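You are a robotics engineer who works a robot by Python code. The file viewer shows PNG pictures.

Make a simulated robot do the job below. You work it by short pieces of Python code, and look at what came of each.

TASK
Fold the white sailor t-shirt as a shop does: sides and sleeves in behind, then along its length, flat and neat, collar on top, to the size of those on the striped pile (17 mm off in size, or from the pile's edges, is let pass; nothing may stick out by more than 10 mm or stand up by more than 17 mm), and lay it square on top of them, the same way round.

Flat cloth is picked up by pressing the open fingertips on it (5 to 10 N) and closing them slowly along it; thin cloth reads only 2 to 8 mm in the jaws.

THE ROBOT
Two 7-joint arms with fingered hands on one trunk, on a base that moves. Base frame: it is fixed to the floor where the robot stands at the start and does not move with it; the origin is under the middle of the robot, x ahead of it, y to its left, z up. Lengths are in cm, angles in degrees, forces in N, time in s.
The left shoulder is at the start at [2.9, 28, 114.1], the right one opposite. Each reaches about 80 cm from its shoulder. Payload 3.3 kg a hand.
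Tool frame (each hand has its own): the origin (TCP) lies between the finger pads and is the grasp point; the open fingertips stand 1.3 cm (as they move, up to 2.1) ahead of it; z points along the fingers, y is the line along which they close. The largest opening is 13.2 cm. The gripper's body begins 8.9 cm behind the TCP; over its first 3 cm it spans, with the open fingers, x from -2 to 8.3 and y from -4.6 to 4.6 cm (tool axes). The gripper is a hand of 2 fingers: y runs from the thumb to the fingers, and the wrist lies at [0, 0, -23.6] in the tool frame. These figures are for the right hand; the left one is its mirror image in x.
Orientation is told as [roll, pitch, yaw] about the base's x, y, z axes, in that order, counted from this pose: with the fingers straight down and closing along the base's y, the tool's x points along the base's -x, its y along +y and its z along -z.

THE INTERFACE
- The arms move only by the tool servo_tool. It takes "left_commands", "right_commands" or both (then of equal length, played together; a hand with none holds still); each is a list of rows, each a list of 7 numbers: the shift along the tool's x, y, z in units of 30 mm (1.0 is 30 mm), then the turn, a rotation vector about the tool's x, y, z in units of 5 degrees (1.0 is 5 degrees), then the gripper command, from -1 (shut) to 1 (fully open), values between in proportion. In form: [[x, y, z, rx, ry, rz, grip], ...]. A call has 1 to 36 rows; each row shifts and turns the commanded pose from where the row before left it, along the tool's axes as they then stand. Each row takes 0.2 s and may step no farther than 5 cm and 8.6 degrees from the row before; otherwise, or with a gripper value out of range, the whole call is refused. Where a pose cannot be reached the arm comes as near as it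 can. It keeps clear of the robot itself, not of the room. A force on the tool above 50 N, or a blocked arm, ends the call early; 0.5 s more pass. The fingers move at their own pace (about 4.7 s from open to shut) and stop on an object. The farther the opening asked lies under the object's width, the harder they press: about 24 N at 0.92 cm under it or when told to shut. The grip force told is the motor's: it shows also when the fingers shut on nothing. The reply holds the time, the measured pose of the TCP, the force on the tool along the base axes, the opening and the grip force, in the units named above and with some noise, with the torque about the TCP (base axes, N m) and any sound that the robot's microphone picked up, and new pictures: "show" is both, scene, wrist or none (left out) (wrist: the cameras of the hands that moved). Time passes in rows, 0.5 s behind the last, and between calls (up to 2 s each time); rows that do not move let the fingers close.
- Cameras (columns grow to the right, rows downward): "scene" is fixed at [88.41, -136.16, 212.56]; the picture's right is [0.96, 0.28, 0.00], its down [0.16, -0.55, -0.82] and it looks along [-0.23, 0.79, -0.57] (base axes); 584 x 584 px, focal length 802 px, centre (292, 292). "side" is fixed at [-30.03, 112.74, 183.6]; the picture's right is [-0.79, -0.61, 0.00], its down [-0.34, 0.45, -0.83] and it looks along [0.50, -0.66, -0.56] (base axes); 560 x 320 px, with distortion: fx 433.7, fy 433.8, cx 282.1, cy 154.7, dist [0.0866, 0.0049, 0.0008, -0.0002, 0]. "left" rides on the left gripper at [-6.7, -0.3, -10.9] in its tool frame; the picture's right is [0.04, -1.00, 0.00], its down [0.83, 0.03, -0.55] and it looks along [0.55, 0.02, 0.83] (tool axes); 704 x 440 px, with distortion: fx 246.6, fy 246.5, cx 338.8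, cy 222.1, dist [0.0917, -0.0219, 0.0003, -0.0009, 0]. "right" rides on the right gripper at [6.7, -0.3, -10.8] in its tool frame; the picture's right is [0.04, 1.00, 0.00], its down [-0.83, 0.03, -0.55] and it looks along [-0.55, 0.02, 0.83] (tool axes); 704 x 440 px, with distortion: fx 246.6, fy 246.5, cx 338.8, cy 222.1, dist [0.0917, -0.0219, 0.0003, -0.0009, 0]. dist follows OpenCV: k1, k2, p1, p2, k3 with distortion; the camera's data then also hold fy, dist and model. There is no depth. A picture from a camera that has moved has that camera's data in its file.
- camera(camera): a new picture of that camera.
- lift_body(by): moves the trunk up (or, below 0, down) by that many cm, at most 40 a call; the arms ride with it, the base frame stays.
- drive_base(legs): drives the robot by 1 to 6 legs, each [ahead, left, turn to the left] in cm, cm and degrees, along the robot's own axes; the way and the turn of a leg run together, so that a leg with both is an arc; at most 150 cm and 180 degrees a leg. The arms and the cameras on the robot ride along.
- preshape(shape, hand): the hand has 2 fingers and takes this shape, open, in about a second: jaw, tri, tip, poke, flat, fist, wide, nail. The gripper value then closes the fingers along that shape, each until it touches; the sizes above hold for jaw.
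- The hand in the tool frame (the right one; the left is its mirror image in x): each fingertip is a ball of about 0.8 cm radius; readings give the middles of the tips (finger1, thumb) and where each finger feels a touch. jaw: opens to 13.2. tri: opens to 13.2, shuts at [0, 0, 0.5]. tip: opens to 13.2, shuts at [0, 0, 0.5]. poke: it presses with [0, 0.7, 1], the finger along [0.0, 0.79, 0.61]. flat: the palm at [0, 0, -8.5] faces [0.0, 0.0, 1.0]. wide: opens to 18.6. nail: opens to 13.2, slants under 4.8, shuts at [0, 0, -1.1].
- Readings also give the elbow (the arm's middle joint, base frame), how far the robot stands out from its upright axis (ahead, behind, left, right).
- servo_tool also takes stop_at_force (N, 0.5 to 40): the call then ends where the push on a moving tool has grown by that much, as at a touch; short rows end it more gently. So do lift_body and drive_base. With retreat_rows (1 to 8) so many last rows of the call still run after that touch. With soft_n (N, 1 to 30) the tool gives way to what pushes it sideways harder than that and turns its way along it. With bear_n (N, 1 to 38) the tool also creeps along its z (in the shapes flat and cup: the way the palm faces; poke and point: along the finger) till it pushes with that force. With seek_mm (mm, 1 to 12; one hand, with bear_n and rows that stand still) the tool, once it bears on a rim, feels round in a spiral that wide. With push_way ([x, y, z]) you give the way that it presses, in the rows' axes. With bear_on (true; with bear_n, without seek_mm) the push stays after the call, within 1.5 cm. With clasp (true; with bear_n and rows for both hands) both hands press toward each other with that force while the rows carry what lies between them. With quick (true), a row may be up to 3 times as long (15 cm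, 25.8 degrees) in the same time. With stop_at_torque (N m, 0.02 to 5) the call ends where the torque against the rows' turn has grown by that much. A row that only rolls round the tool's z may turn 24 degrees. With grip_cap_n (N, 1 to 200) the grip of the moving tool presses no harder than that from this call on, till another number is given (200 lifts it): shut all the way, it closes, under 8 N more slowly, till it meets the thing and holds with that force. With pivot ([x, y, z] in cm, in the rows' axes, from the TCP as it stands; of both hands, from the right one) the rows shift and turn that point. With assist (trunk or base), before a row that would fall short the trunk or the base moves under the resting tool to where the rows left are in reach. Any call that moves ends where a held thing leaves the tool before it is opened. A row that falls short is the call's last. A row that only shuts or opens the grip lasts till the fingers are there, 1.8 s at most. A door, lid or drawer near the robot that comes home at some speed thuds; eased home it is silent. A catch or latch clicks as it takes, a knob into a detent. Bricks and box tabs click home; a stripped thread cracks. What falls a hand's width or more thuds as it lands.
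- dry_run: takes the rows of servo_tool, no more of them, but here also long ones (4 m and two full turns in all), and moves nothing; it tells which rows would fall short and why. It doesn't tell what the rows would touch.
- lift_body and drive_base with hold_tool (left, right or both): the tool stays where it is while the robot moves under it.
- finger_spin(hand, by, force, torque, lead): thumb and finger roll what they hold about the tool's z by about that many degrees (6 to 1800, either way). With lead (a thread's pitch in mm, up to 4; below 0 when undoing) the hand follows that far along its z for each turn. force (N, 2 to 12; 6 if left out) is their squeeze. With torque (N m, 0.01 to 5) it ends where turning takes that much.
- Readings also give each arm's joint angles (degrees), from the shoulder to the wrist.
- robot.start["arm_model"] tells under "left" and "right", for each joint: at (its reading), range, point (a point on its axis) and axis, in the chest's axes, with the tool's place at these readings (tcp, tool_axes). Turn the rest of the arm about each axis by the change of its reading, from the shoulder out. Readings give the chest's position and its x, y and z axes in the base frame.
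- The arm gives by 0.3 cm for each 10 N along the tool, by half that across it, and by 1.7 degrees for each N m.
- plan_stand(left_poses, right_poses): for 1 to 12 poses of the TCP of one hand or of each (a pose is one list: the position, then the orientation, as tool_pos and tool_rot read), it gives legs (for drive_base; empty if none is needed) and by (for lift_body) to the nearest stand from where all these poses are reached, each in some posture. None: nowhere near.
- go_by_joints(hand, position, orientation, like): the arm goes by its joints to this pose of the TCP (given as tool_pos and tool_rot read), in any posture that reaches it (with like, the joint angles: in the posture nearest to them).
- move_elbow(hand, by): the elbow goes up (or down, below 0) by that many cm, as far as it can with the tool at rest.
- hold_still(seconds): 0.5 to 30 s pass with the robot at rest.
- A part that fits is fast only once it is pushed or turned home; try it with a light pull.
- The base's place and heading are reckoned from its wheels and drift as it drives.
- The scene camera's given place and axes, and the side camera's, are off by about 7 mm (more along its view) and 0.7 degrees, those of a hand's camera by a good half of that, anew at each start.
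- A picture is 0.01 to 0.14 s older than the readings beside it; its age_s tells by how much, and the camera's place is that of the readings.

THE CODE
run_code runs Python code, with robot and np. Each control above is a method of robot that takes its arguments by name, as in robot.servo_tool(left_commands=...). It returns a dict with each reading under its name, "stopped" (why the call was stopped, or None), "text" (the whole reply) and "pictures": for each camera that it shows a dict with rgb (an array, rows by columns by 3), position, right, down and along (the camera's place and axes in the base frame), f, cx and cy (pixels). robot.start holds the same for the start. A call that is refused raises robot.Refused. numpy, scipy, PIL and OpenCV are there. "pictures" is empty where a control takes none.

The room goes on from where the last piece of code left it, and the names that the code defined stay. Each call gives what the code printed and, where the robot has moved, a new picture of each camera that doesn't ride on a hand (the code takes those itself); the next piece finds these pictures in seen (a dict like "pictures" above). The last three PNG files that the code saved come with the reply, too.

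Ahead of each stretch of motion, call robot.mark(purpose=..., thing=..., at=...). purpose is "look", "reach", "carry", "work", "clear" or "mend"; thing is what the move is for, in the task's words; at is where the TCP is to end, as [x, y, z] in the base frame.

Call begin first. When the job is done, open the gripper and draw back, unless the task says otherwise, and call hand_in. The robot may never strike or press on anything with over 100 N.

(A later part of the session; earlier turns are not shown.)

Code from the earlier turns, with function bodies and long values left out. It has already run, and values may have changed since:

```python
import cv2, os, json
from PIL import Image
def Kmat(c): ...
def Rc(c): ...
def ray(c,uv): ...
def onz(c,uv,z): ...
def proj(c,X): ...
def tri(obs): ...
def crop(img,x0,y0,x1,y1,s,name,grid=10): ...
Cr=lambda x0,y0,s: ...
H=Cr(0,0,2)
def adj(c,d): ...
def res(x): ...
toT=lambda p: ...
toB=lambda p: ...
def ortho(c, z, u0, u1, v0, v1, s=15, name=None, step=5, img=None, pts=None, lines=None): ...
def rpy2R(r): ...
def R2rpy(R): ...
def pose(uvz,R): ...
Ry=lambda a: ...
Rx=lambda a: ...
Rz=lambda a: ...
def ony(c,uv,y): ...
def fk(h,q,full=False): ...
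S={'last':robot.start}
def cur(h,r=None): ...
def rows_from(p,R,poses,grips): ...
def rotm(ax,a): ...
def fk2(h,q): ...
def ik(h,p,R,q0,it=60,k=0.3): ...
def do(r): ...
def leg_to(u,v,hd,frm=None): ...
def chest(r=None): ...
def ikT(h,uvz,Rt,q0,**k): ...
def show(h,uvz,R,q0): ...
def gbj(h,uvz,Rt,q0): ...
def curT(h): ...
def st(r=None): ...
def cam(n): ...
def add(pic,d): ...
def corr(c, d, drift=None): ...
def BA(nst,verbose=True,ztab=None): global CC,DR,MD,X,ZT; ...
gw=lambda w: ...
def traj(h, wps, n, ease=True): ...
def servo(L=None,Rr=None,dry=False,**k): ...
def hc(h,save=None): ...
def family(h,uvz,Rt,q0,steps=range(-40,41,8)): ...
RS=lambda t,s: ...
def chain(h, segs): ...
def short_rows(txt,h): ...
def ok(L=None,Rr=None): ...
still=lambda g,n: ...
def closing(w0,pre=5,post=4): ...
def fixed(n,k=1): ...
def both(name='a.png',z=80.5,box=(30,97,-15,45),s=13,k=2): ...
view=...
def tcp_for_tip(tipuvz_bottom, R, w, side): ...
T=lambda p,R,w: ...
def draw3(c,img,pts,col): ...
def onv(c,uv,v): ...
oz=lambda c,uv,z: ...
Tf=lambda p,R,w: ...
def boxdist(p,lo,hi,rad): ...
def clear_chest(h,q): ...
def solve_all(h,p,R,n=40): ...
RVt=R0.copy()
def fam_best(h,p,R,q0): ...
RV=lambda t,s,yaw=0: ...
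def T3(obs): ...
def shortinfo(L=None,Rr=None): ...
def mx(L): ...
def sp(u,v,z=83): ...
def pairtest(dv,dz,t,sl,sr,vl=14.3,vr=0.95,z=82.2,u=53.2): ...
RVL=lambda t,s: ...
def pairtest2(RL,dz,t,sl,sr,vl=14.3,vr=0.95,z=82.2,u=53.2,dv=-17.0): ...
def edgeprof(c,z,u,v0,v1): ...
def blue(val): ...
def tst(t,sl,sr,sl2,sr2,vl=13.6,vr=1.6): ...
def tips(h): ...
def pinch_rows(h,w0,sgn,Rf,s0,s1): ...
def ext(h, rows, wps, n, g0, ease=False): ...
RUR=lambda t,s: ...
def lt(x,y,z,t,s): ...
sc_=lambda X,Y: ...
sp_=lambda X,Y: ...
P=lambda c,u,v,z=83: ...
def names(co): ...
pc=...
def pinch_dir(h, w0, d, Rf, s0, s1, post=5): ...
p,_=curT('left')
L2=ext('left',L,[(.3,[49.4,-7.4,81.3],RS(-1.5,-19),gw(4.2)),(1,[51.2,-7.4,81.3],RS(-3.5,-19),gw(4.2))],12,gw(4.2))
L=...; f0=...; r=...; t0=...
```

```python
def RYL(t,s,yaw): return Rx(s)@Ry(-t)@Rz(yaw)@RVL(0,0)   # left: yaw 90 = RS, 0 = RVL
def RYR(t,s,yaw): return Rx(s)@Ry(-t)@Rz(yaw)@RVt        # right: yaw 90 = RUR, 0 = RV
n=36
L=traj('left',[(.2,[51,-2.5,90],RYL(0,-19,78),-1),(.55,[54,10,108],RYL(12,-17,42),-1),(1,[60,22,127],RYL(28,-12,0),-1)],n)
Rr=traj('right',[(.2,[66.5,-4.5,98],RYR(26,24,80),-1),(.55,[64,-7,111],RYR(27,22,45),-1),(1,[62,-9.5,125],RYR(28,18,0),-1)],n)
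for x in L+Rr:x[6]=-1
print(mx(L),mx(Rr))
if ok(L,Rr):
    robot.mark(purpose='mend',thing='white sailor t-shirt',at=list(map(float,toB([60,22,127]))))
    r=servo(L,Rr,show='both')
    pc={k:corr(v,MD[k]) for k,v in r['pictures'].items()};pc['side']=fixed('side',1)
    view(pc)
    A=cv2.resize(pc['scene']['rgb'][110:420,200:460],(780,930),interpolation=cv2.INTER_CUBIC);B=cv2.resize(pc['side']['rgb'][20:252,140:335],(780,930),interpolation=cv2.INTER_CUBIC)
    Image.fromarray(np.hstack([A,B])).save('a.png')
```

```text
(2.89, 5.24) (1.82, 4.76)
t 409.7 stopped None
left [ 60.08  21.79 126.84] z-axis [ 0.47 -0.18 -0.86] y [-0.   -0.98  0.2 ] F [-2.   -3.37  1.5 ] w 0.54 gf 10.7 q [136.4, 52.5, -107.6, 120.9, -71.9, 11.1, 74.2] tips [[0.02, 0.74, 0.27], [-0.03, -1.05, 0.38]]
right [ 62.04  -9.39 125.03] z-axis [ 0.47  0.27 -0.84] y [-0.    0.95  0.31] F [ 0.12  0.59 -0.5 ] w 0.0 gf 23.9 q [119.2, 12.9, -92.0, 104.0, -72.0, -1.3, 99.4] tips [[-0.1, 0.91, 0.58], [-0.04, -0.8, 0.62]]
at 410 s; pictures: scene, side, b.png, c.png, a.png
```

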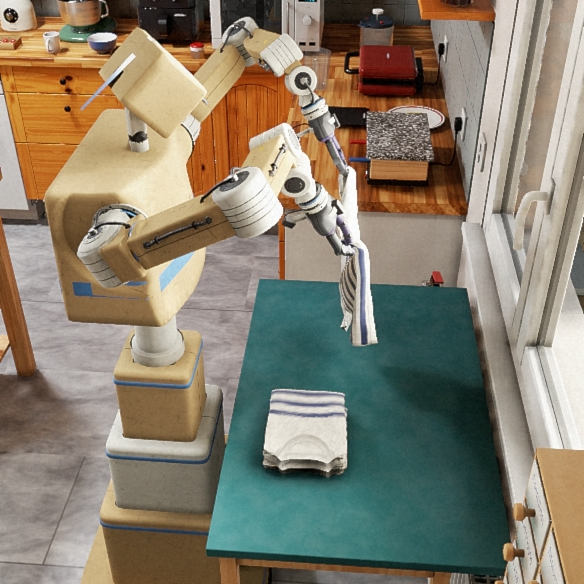

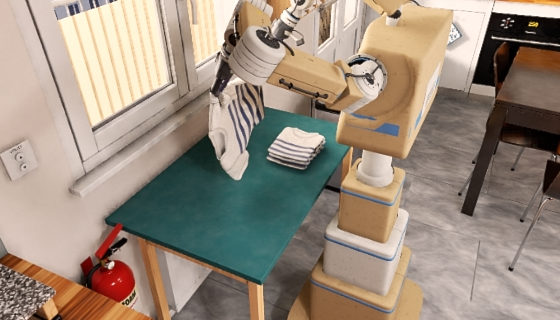

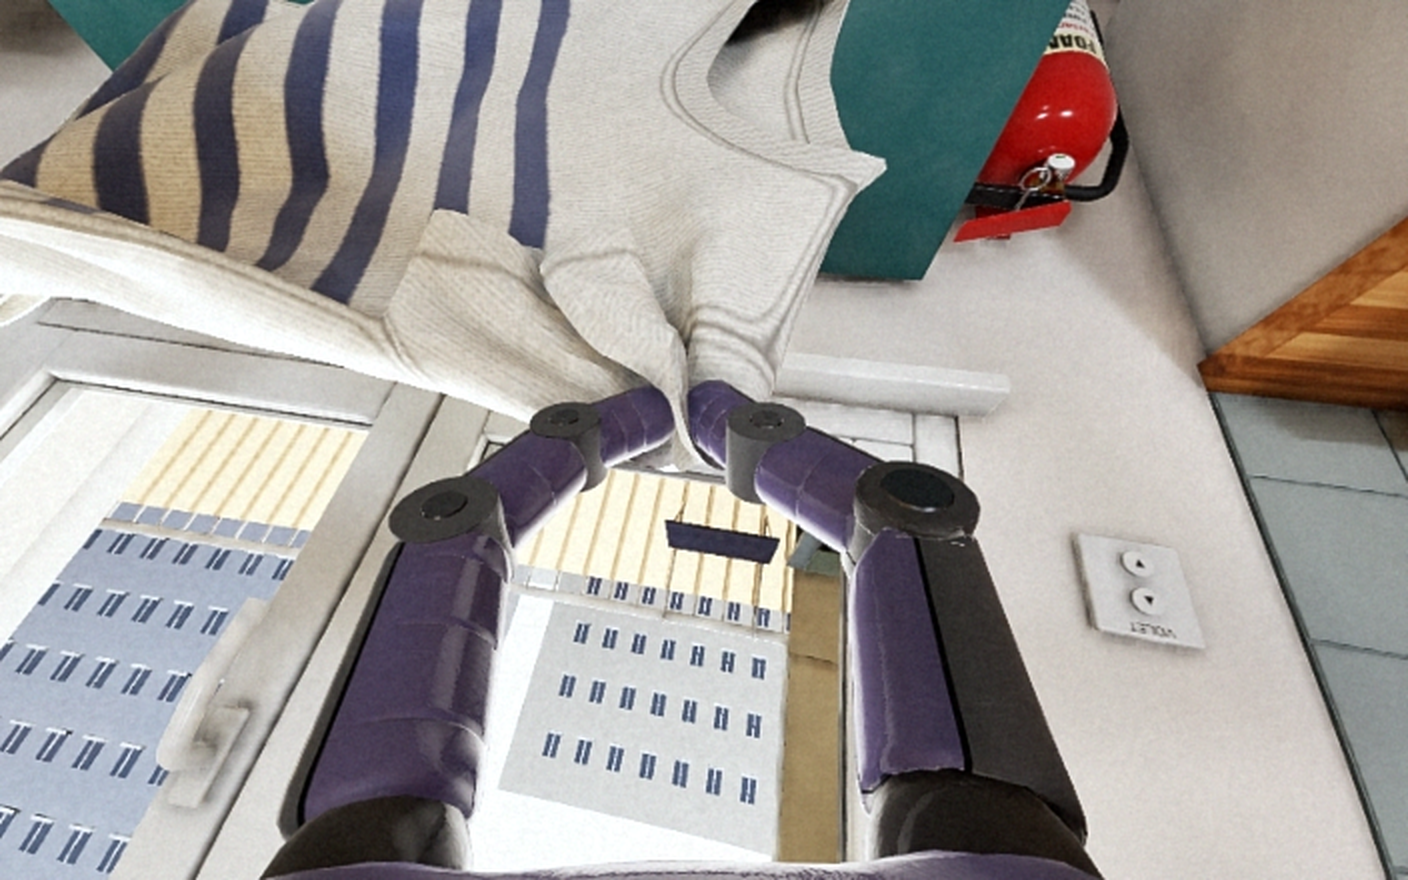

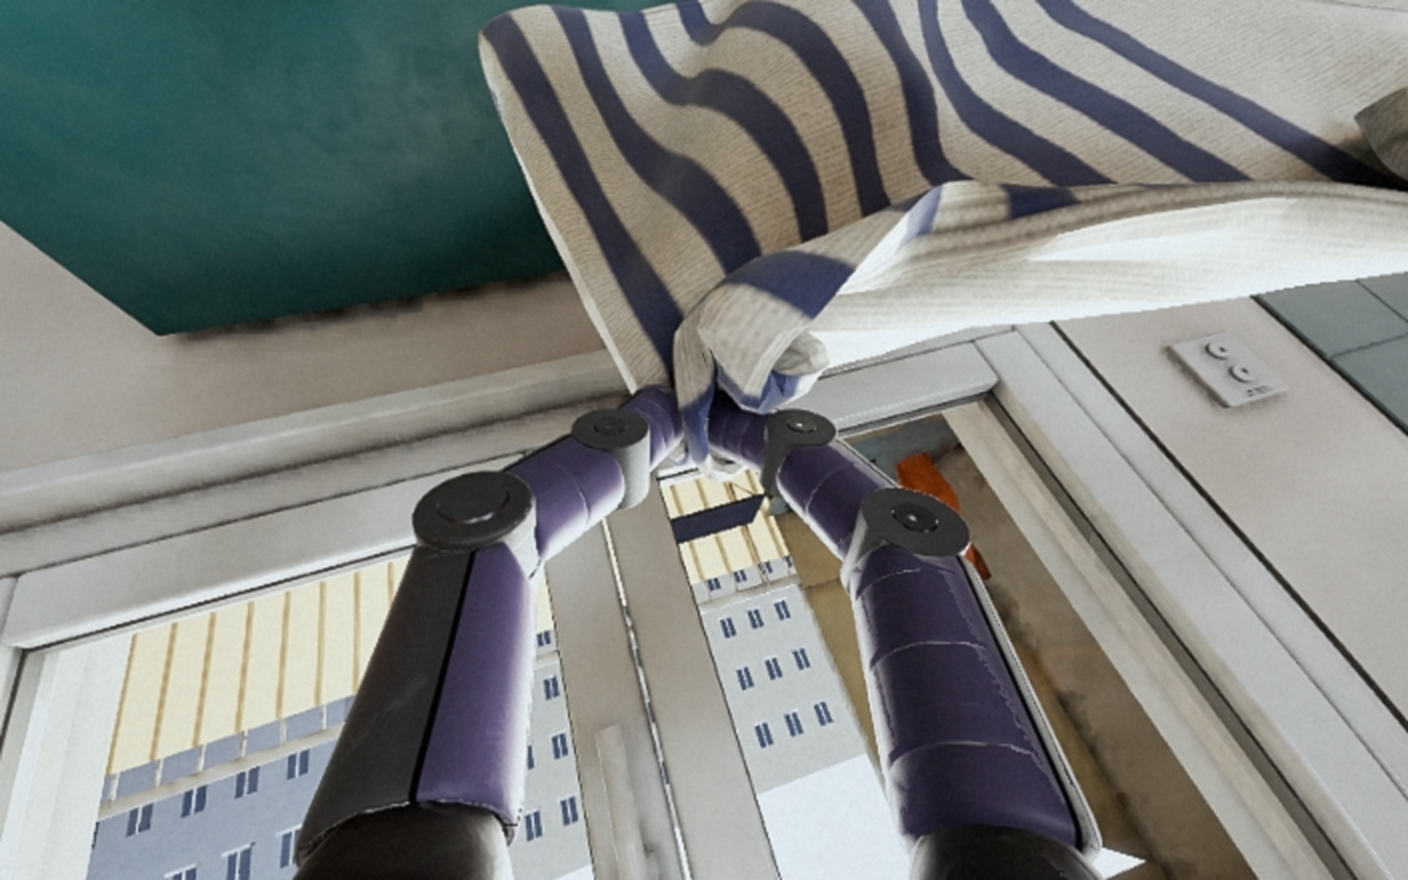

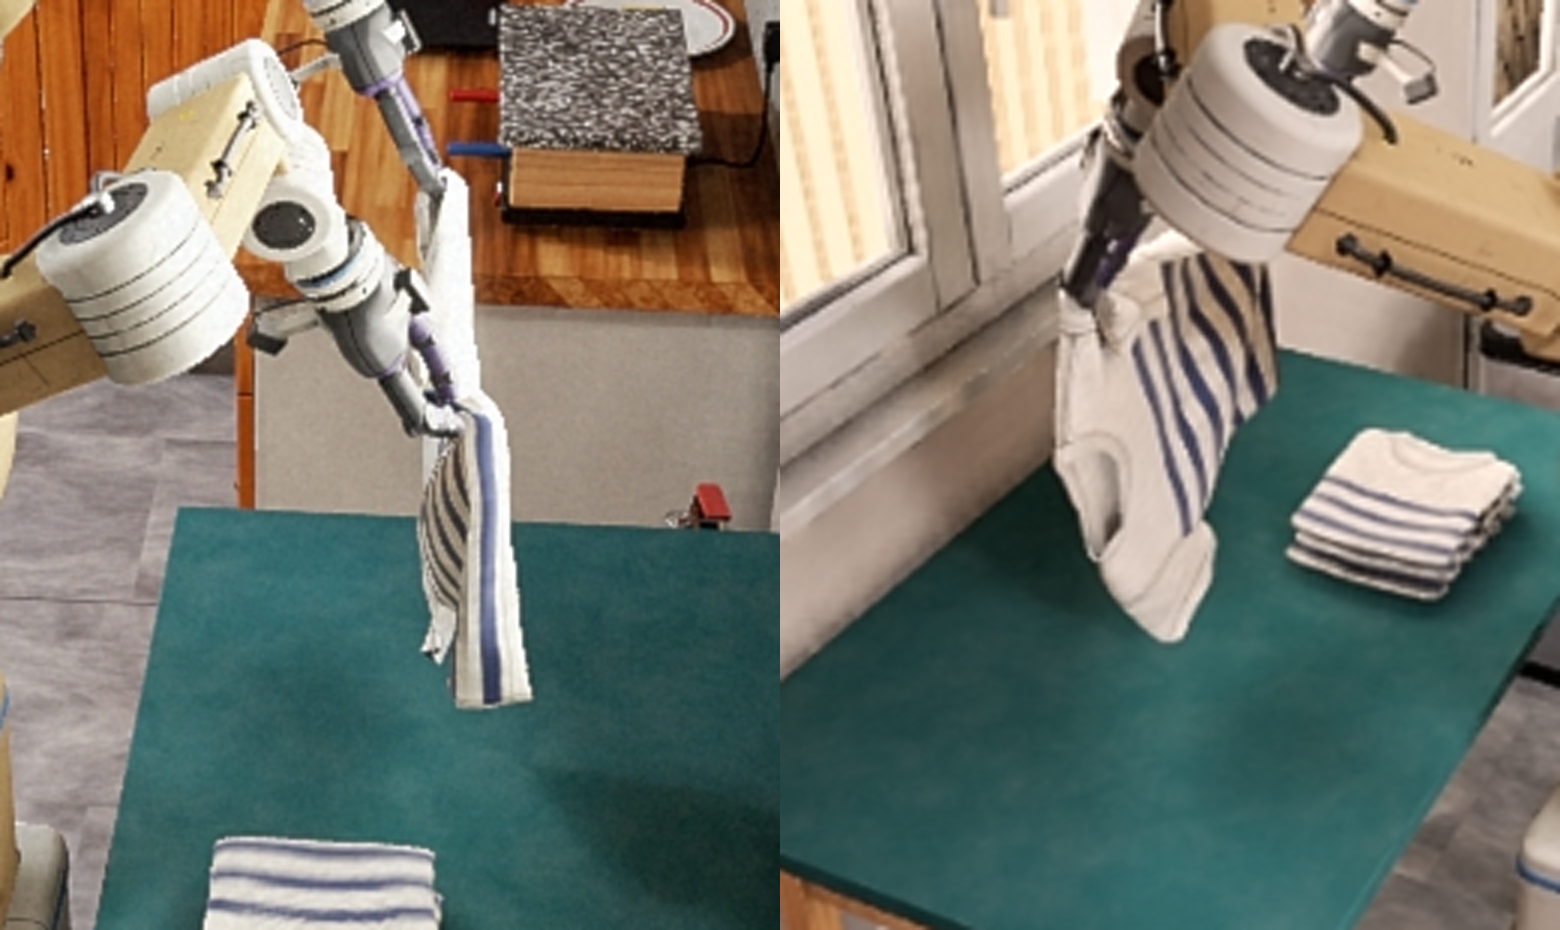

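```python
sc_,sd_=pc['scene'],pc['side']
print('sleeve tip',T3([(sc_,(345.7,330)),(sd_,(238,179.5))]))
print('hem corner',T3([(sc_,(352,345)),(sd_,(264.5,116))]),T3([(sc_,(376,343)),(sd_,(264.5,116))]),T3([(sc_,(352,345)),(pc['right'],H(483,35))]))
print('collar near',T3([(pc['left'],H(885,160)),(sd_,(209,135))]))
print('handle',T3([(sc_,(519,248)),(pc['left'],H(175,765))]),T3([(sc_,(546,195)),(pc['left'],H(225,740))]))
print('sill',T3([(sc_,(465,222)),(pc['left'],H(1008,378))]))
print(S['last']['left_elbow'] if 'left_elbow' in S['last'] else [k for k in S['last']])
```

```text
sleeve tip (array([62.05, 11.59, 86.74]), [0.1, 0.1])
hem corner (array([ 63.27, -11.93, 100.8 ]), [0.01, 0.01]) (array([ 66.27, -12.69, 100.86]), [2.51, 2.51]) (array([ 63.56, -11.98, 101.03]), [0.35, 0.35])
collar near (array([ 60.75,  27.12, 114.81]), [0.15, 0.15])
handle (array([ 94.47, -17.9 , 137.9 ]), [5.63, 5.63]) (array([ 97.89, -14.27, 141.1 ]), [0.06, 0.06])
sill (array([94.53, 50.99, 96.55]), [0.75, 0.75])
[24.5, 49.2, 150.2]
at 410 s; pictures: none, as the robot has not moved
```

```python
robot.mark(purpose='mend',thing='white sailor t-shirt',at=list(map(float,toB([86,31,125.5]))))
lg=leg_to(23,11.3,0)
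r=do(robot.drive_base(legs=[lg]));st();print(toT(r['chest position']))
n=22
L=traj('left',[(1,[86,31,125.5],RYL(36,-10,0),-1)],n)
Rr=traj('right',[(1,[86,-1,117],RYR(36,14,0),-1)],n)
for x in L+Rr:x[6]=-1
print(mx(L),mx(Rr))
def big(name='a.png'):
    A=cv2.resize(pc['scene']['rgb'][130:440,240:500],(780,930),interpolation=cv2.INTER_CUBIC);B=cv2.resize(pc['side']['rgb'][40:272,110:305],(780,930),interpolation=cv2.INTER_CUBIC)
    Image.fromarray(np.hstack([A,B])).save(name)
if ok(L,Rr):
    r=servo(L,Rr,show='both')
    pc={k:corr(v,MD[k]) for k,v in r['pictures'].items()};pc['side']=fixed('side',1)
    view(pc);big()
```

```text
t 412.5 stopped None
left [ 65.38  39.02 126.85] z-axis [ 0.47 -0.18 -0.86] y [ 0.   -0.98  0.2 ] F [-2.29 -3.31  1.5 ] w 0.54 gf 11.0 q [136.4, 52.5, -107.6, 121.0, -71.9, 11.1, 74.3] tips [[0.02, 0.74, 0.27], [-0.03, -1.05, 0.38]]
right [ 67.5    7.86 125.03] z-axis [ 0.47  0.28 -0.84] y [-0.01  0.95  0.31] F [-0.25  0.25 -0.4 ] w 0.0 gf 23.8 q [119.2, 13.0, -92.0, 104.1, -72.0, -1.3, 99.4] tips [[-0.1, 0.91, 0.58], [-0.04, -0.8, 0.62]]
[ 23.18  11.2  136.35]
(1.6, 0.59) (1.59, 0.64)
t 418.4 stopped None
left [ 86.05  30.8  125.42] z-axis [ 0.58 -0.14 -0.8 ] y [-0.   -0.98  0.17] F [-2.43 -4.51  0.8 ] w 0.48 gf 23.8 q [117.8, 18.4, -113.1, 65.9, -56.7, 7.9, 55.9] tips [[0.02, 0.74, 0.27], [-0.04, -0.8, 0.36]]
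right [ 86.1   -1.02 117.03] z-axis [ 0.59  0.2  -0.78] y [-0.    0.97  0.24] F [0.41 2.06 0.6 ] w 0.0 gf 24.3 q [105.0, 13.2, -107.8, 66.8, -51.4, -4.6, 61.3] tips [[-0.1, 0.91, 0.58], [-0.04, -0.8, 0.62]]
at 419 s; pictures: scene, side, b.png, c.png, a.png
```

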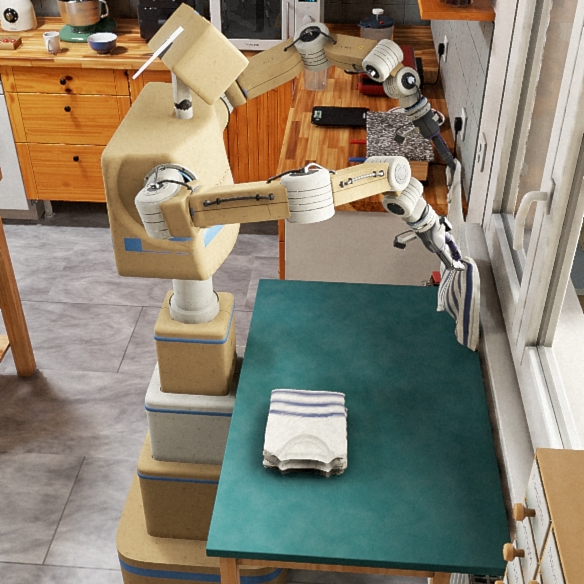

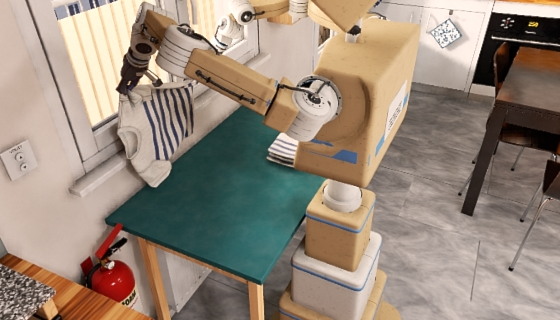

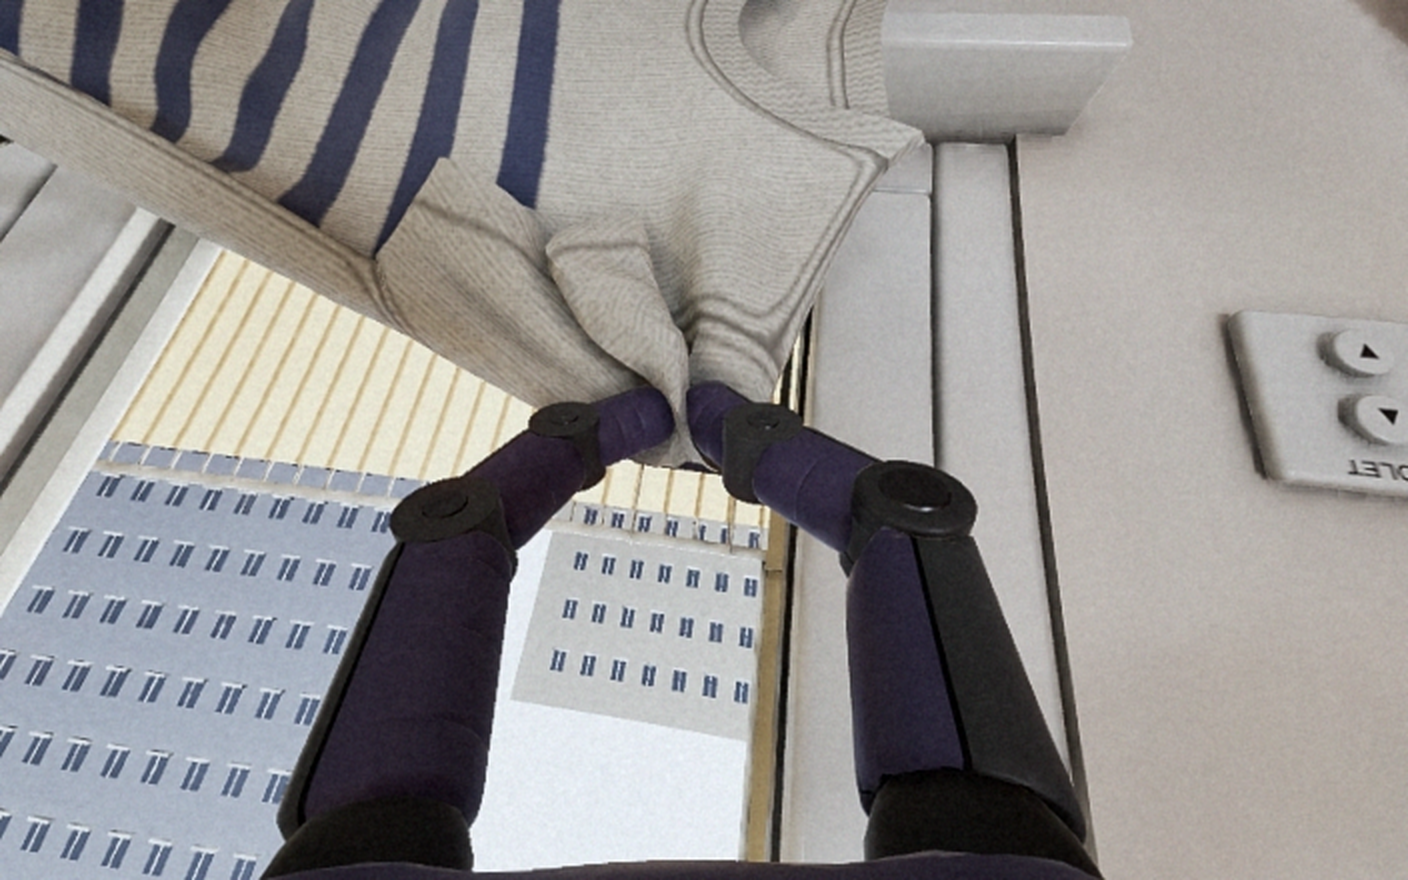

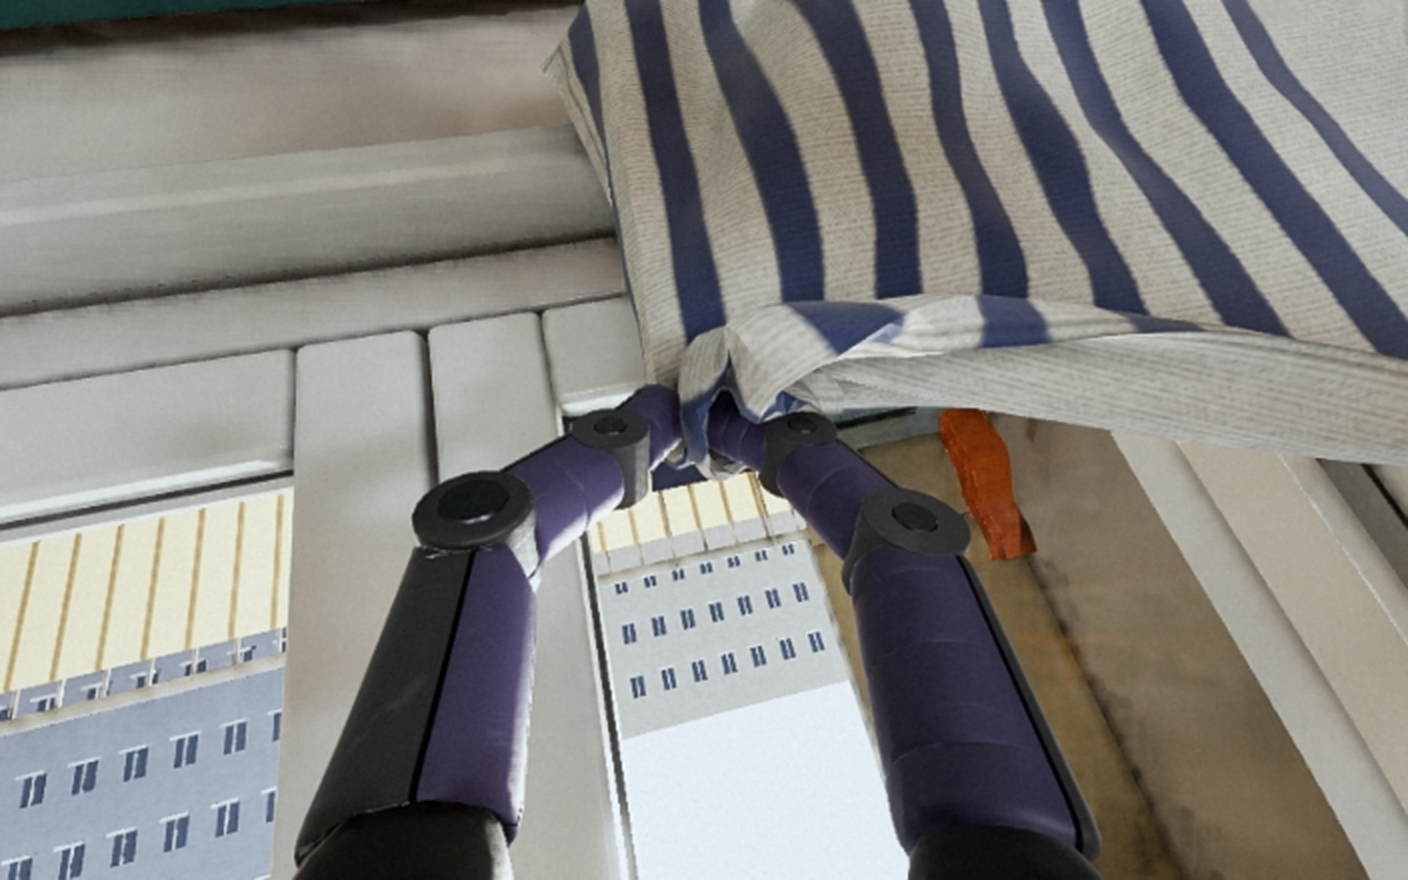

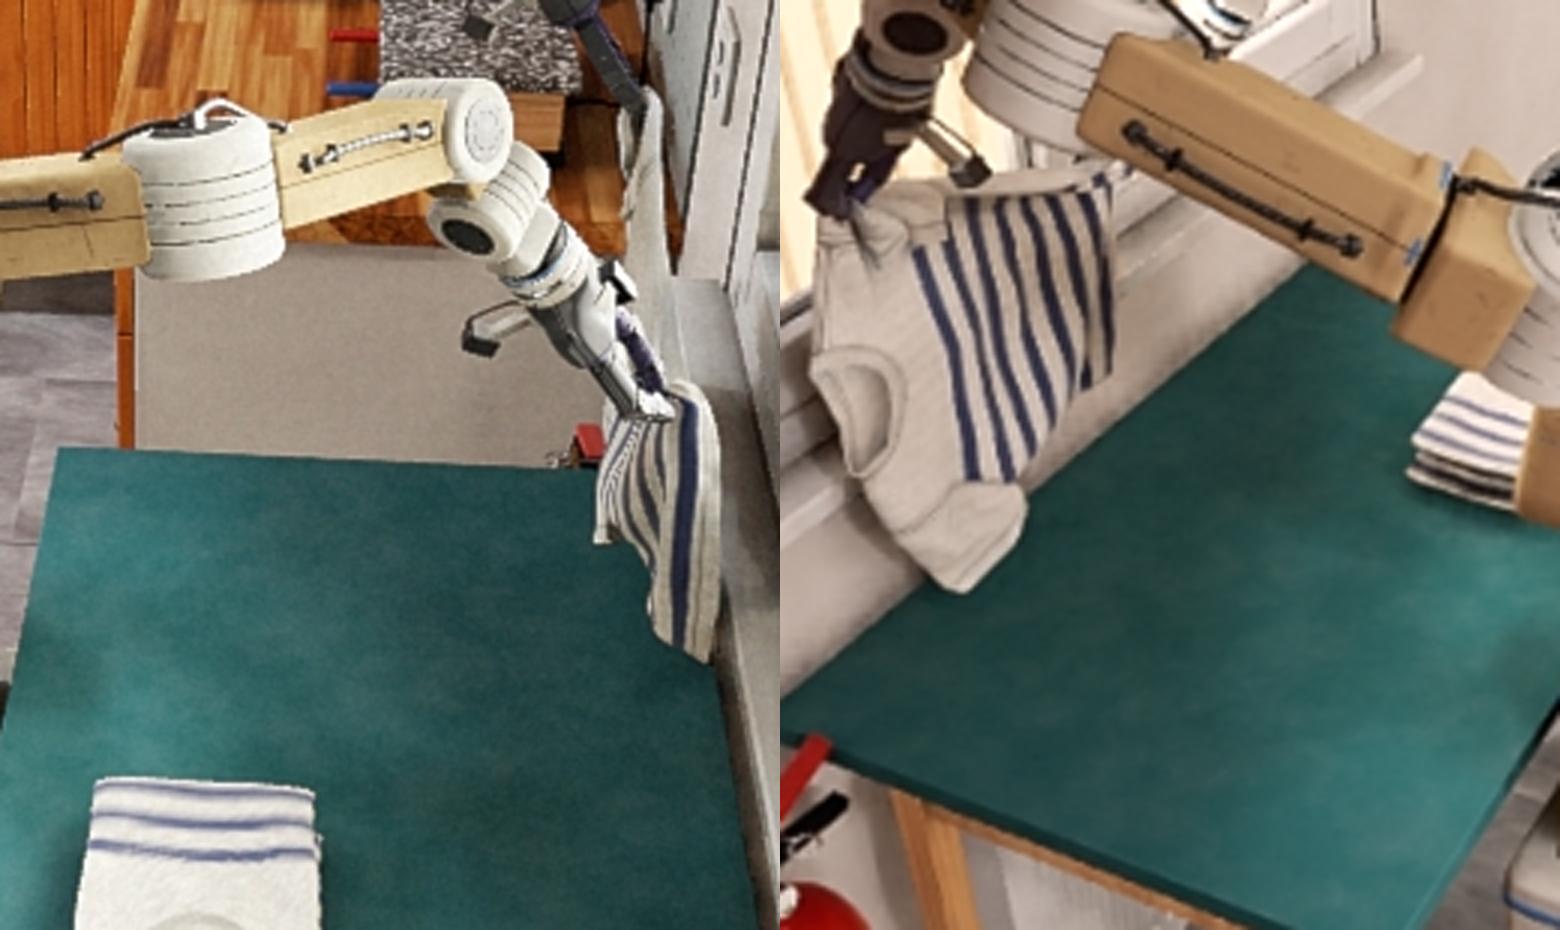

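```python
n=34
L=traj('left',[(.09,[84.8,30.8,122],RYL(35,-10,0),-1),(.55,[66,30.8,105],RYL(18,-10,0),-1),(1,[50,30.8,93],RYL(-6,-10,0),-1)],n)
Rr=traj('right',[(.09,[84.8,-.5,113.6],RYR(35,14,0),-1),(.55,[66,-.5,96.6],RYR(18,14,0),-1),(1,[53,-.6,87.8],RYR(-4,14,0),-1)],n)
for x in L+Rr:x[6]=-1
print(mx(L),mx(Rr))
if ok(L,Rr):
    robot.mark(purpose='mend',thing='white sailor t-shirt',at=list(map(float,toB([41,31,84]))))
    r=servo(L,Rr,show='both')
    pc={k:corr(v,MD[k]) for k,v in r['pictures'].items()};pc['side']=fixed('side',1)
    view(pc,box=(36,96,-14,46),z=80.6,s=13)
```

```text
(2.75, 2.15) (2.76, 2.07)
t 427.2 stopped None
left [50.07 30.85 92.92] z-axis [-0.1  -0.17 -0.98] y [ 0.   -0.98  0.17] F [-0.29 -3.51  2.1 ] w 0.48 gf 10.8 q [86.8, 33.3, -122.2, 114.9, -50.8, -8.6, 75.6] tips [[0.02, 0.74, 0.27], [-0.01, -0.98, 0.37]]
right [52.87 -0.52 87.79] z-axis [-0.07  0.24 -0.97] y [0.   0.97 0.24] F [ 0.2   0.47 -0.3 ] w 0.0 gf 23.9 q [74.6, 20.9, -116.0, 96.7, -47.5, -9.9, 71.2] tips [[-0.1, 0.91, 0.58], [-0.04, -0.8, 0.62]]
at 427 s; pictures: scene, side, a.png, b.png, c.png
```

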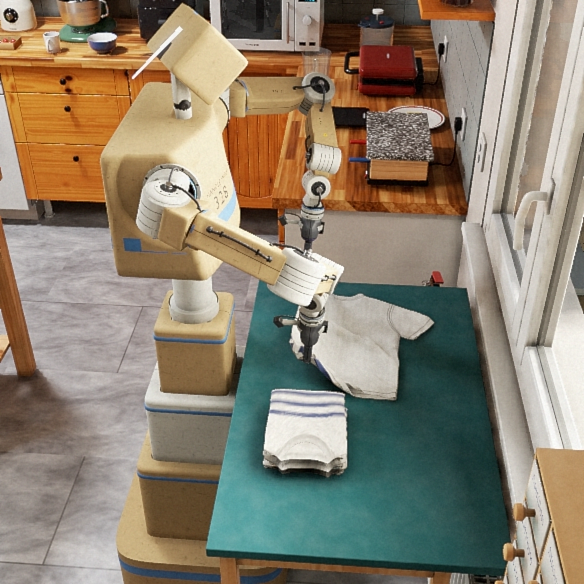

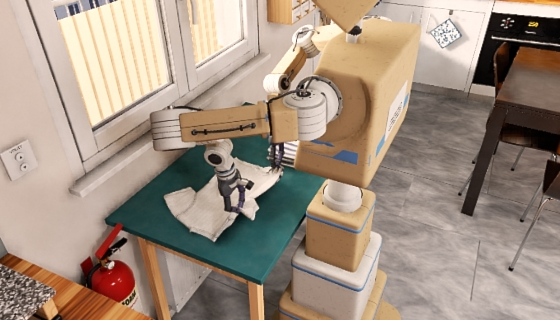

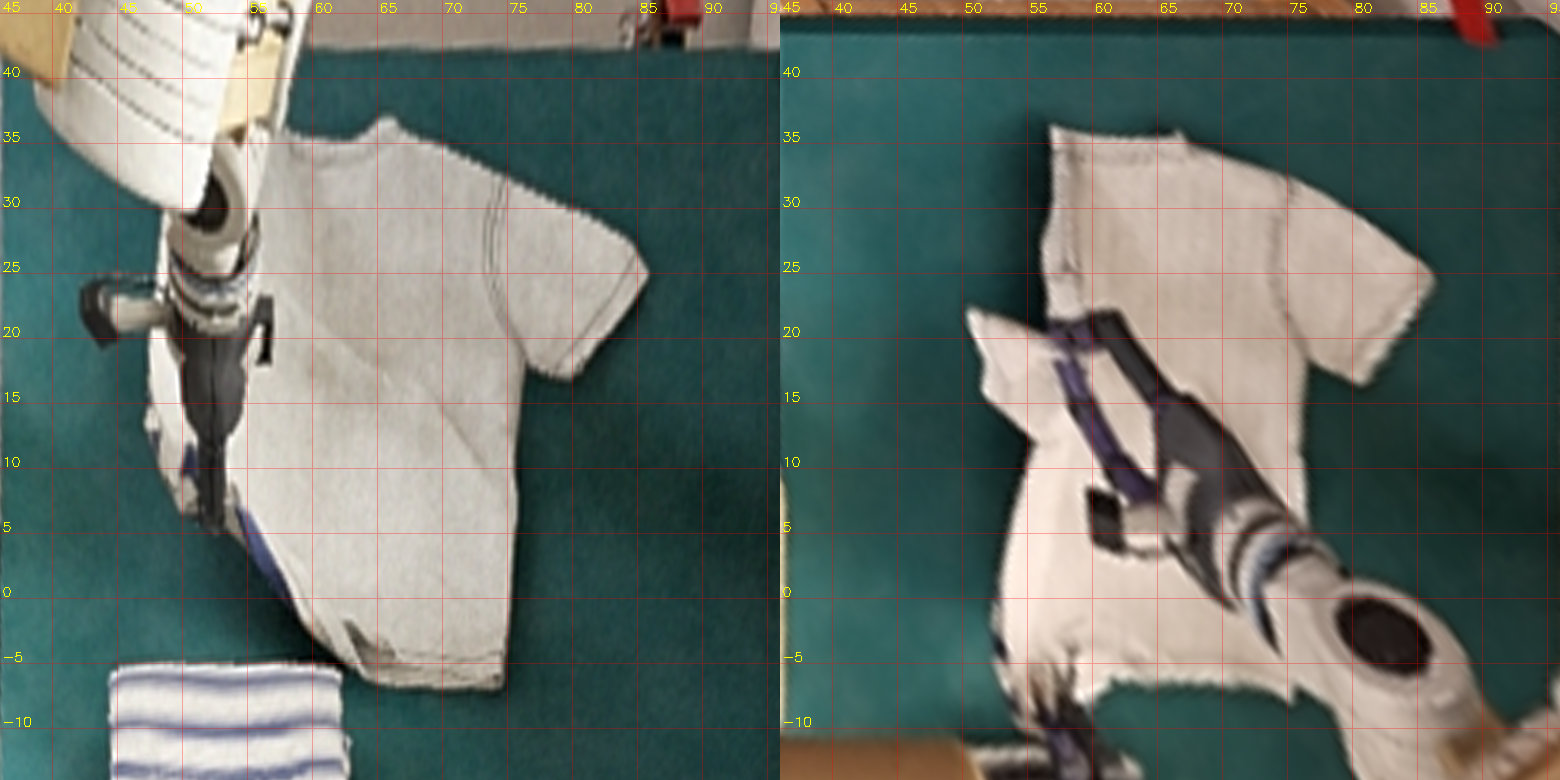

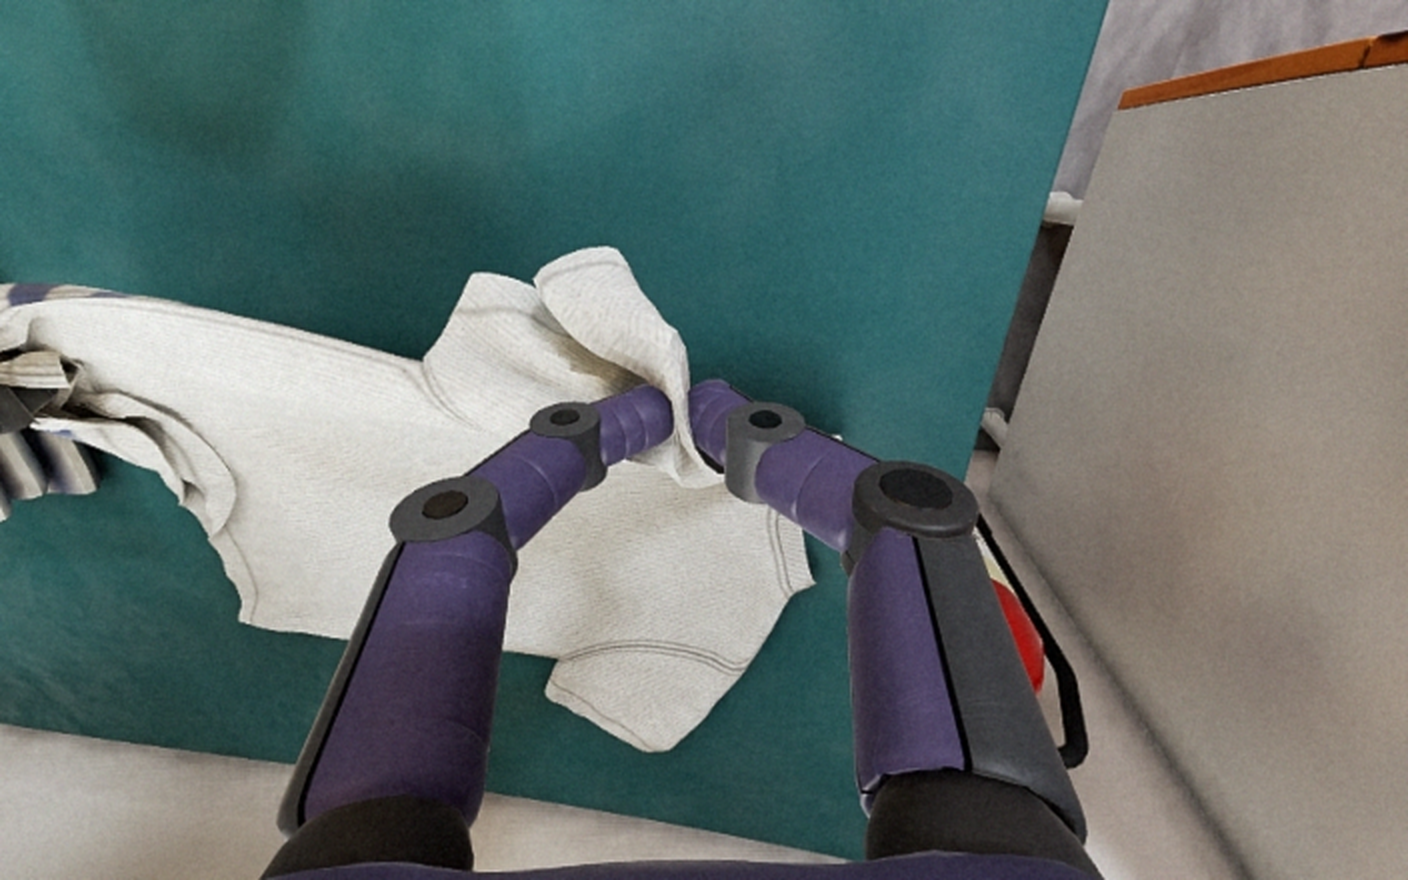

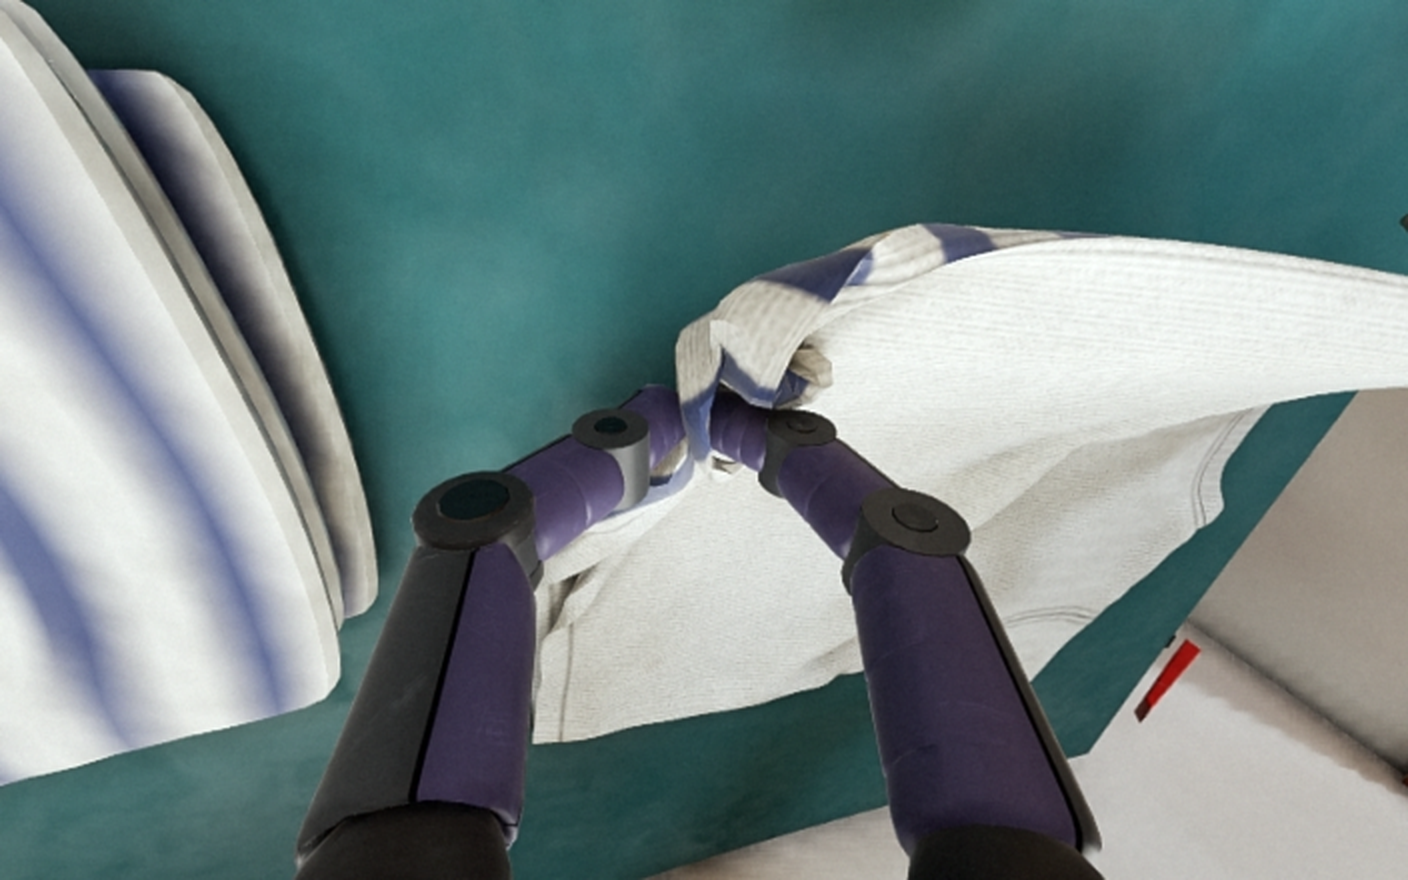

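```python
n=30
L=traj('left',[(.25,[45,30.4,88.8],RYL(-8,-10,0),-1),(.5,[41.6,29.6,84],RYL(-4,-10,0),-1),(1,[41.6,29.6,84],RYL(-4,-10,0),-1)],n,ease=False)
Rr=traj('right',[(.2,[52,-1,86],RYR(-6,12,0),-1),(.42,[51.3,-1.8,83.4],RYR(-6,8,0),-1),(.68,[51.3,-1.8,84],RYR(-6,6,0),gw(4)),(1,[49,-3,91],RYR(-4,10,0),gw(5))],n,ease=False)
for x in L:x[6]=-1
print(mx(L),mx(Rr))
if ok(L,Rr):
    r=servo(L,Rr,show='both')
    pc={k:corr(v,MD[k]) for k,v in r['pictures'].items()};pc['side']=fixed('side',2)
    view(pc,box=(30,90,-14,46),z=80.6,s=13)
```

```text
(1.04, 0.79) (1.15, 0.82)
t 434.3 stopped None
left [41.55 29.63 84.07] z-axis [-0.07 -0.17 -0.98] y [-0.   -0.98  0.17] F [ 0.06 -2.77  2.4 ] w 0.45 gf 10.8 q [66.6, 31.2, -125.0, 114.2, -41.9, -30.1, 70.5] tips [[-0.03, 0.63, 0.38], [-0.01, -0.98, 0.37]]
right [48.97 -2.95 91.  ] z-axis [-0.06  0.17 -0.98] y [-0.    0.98  0.18] F [-0.12 -0.08 -0.1 ] w 4.95 gf 0.0 q [78.6, 24.1, -115.8, 112.3, -54.9, -16.6, 82.6] tips [[-0.02, 3.34, 0.55], [0.02, -3.3, 0.4]]
at 434 s; pictures: scene, side, a.png, b.png, c.png
```

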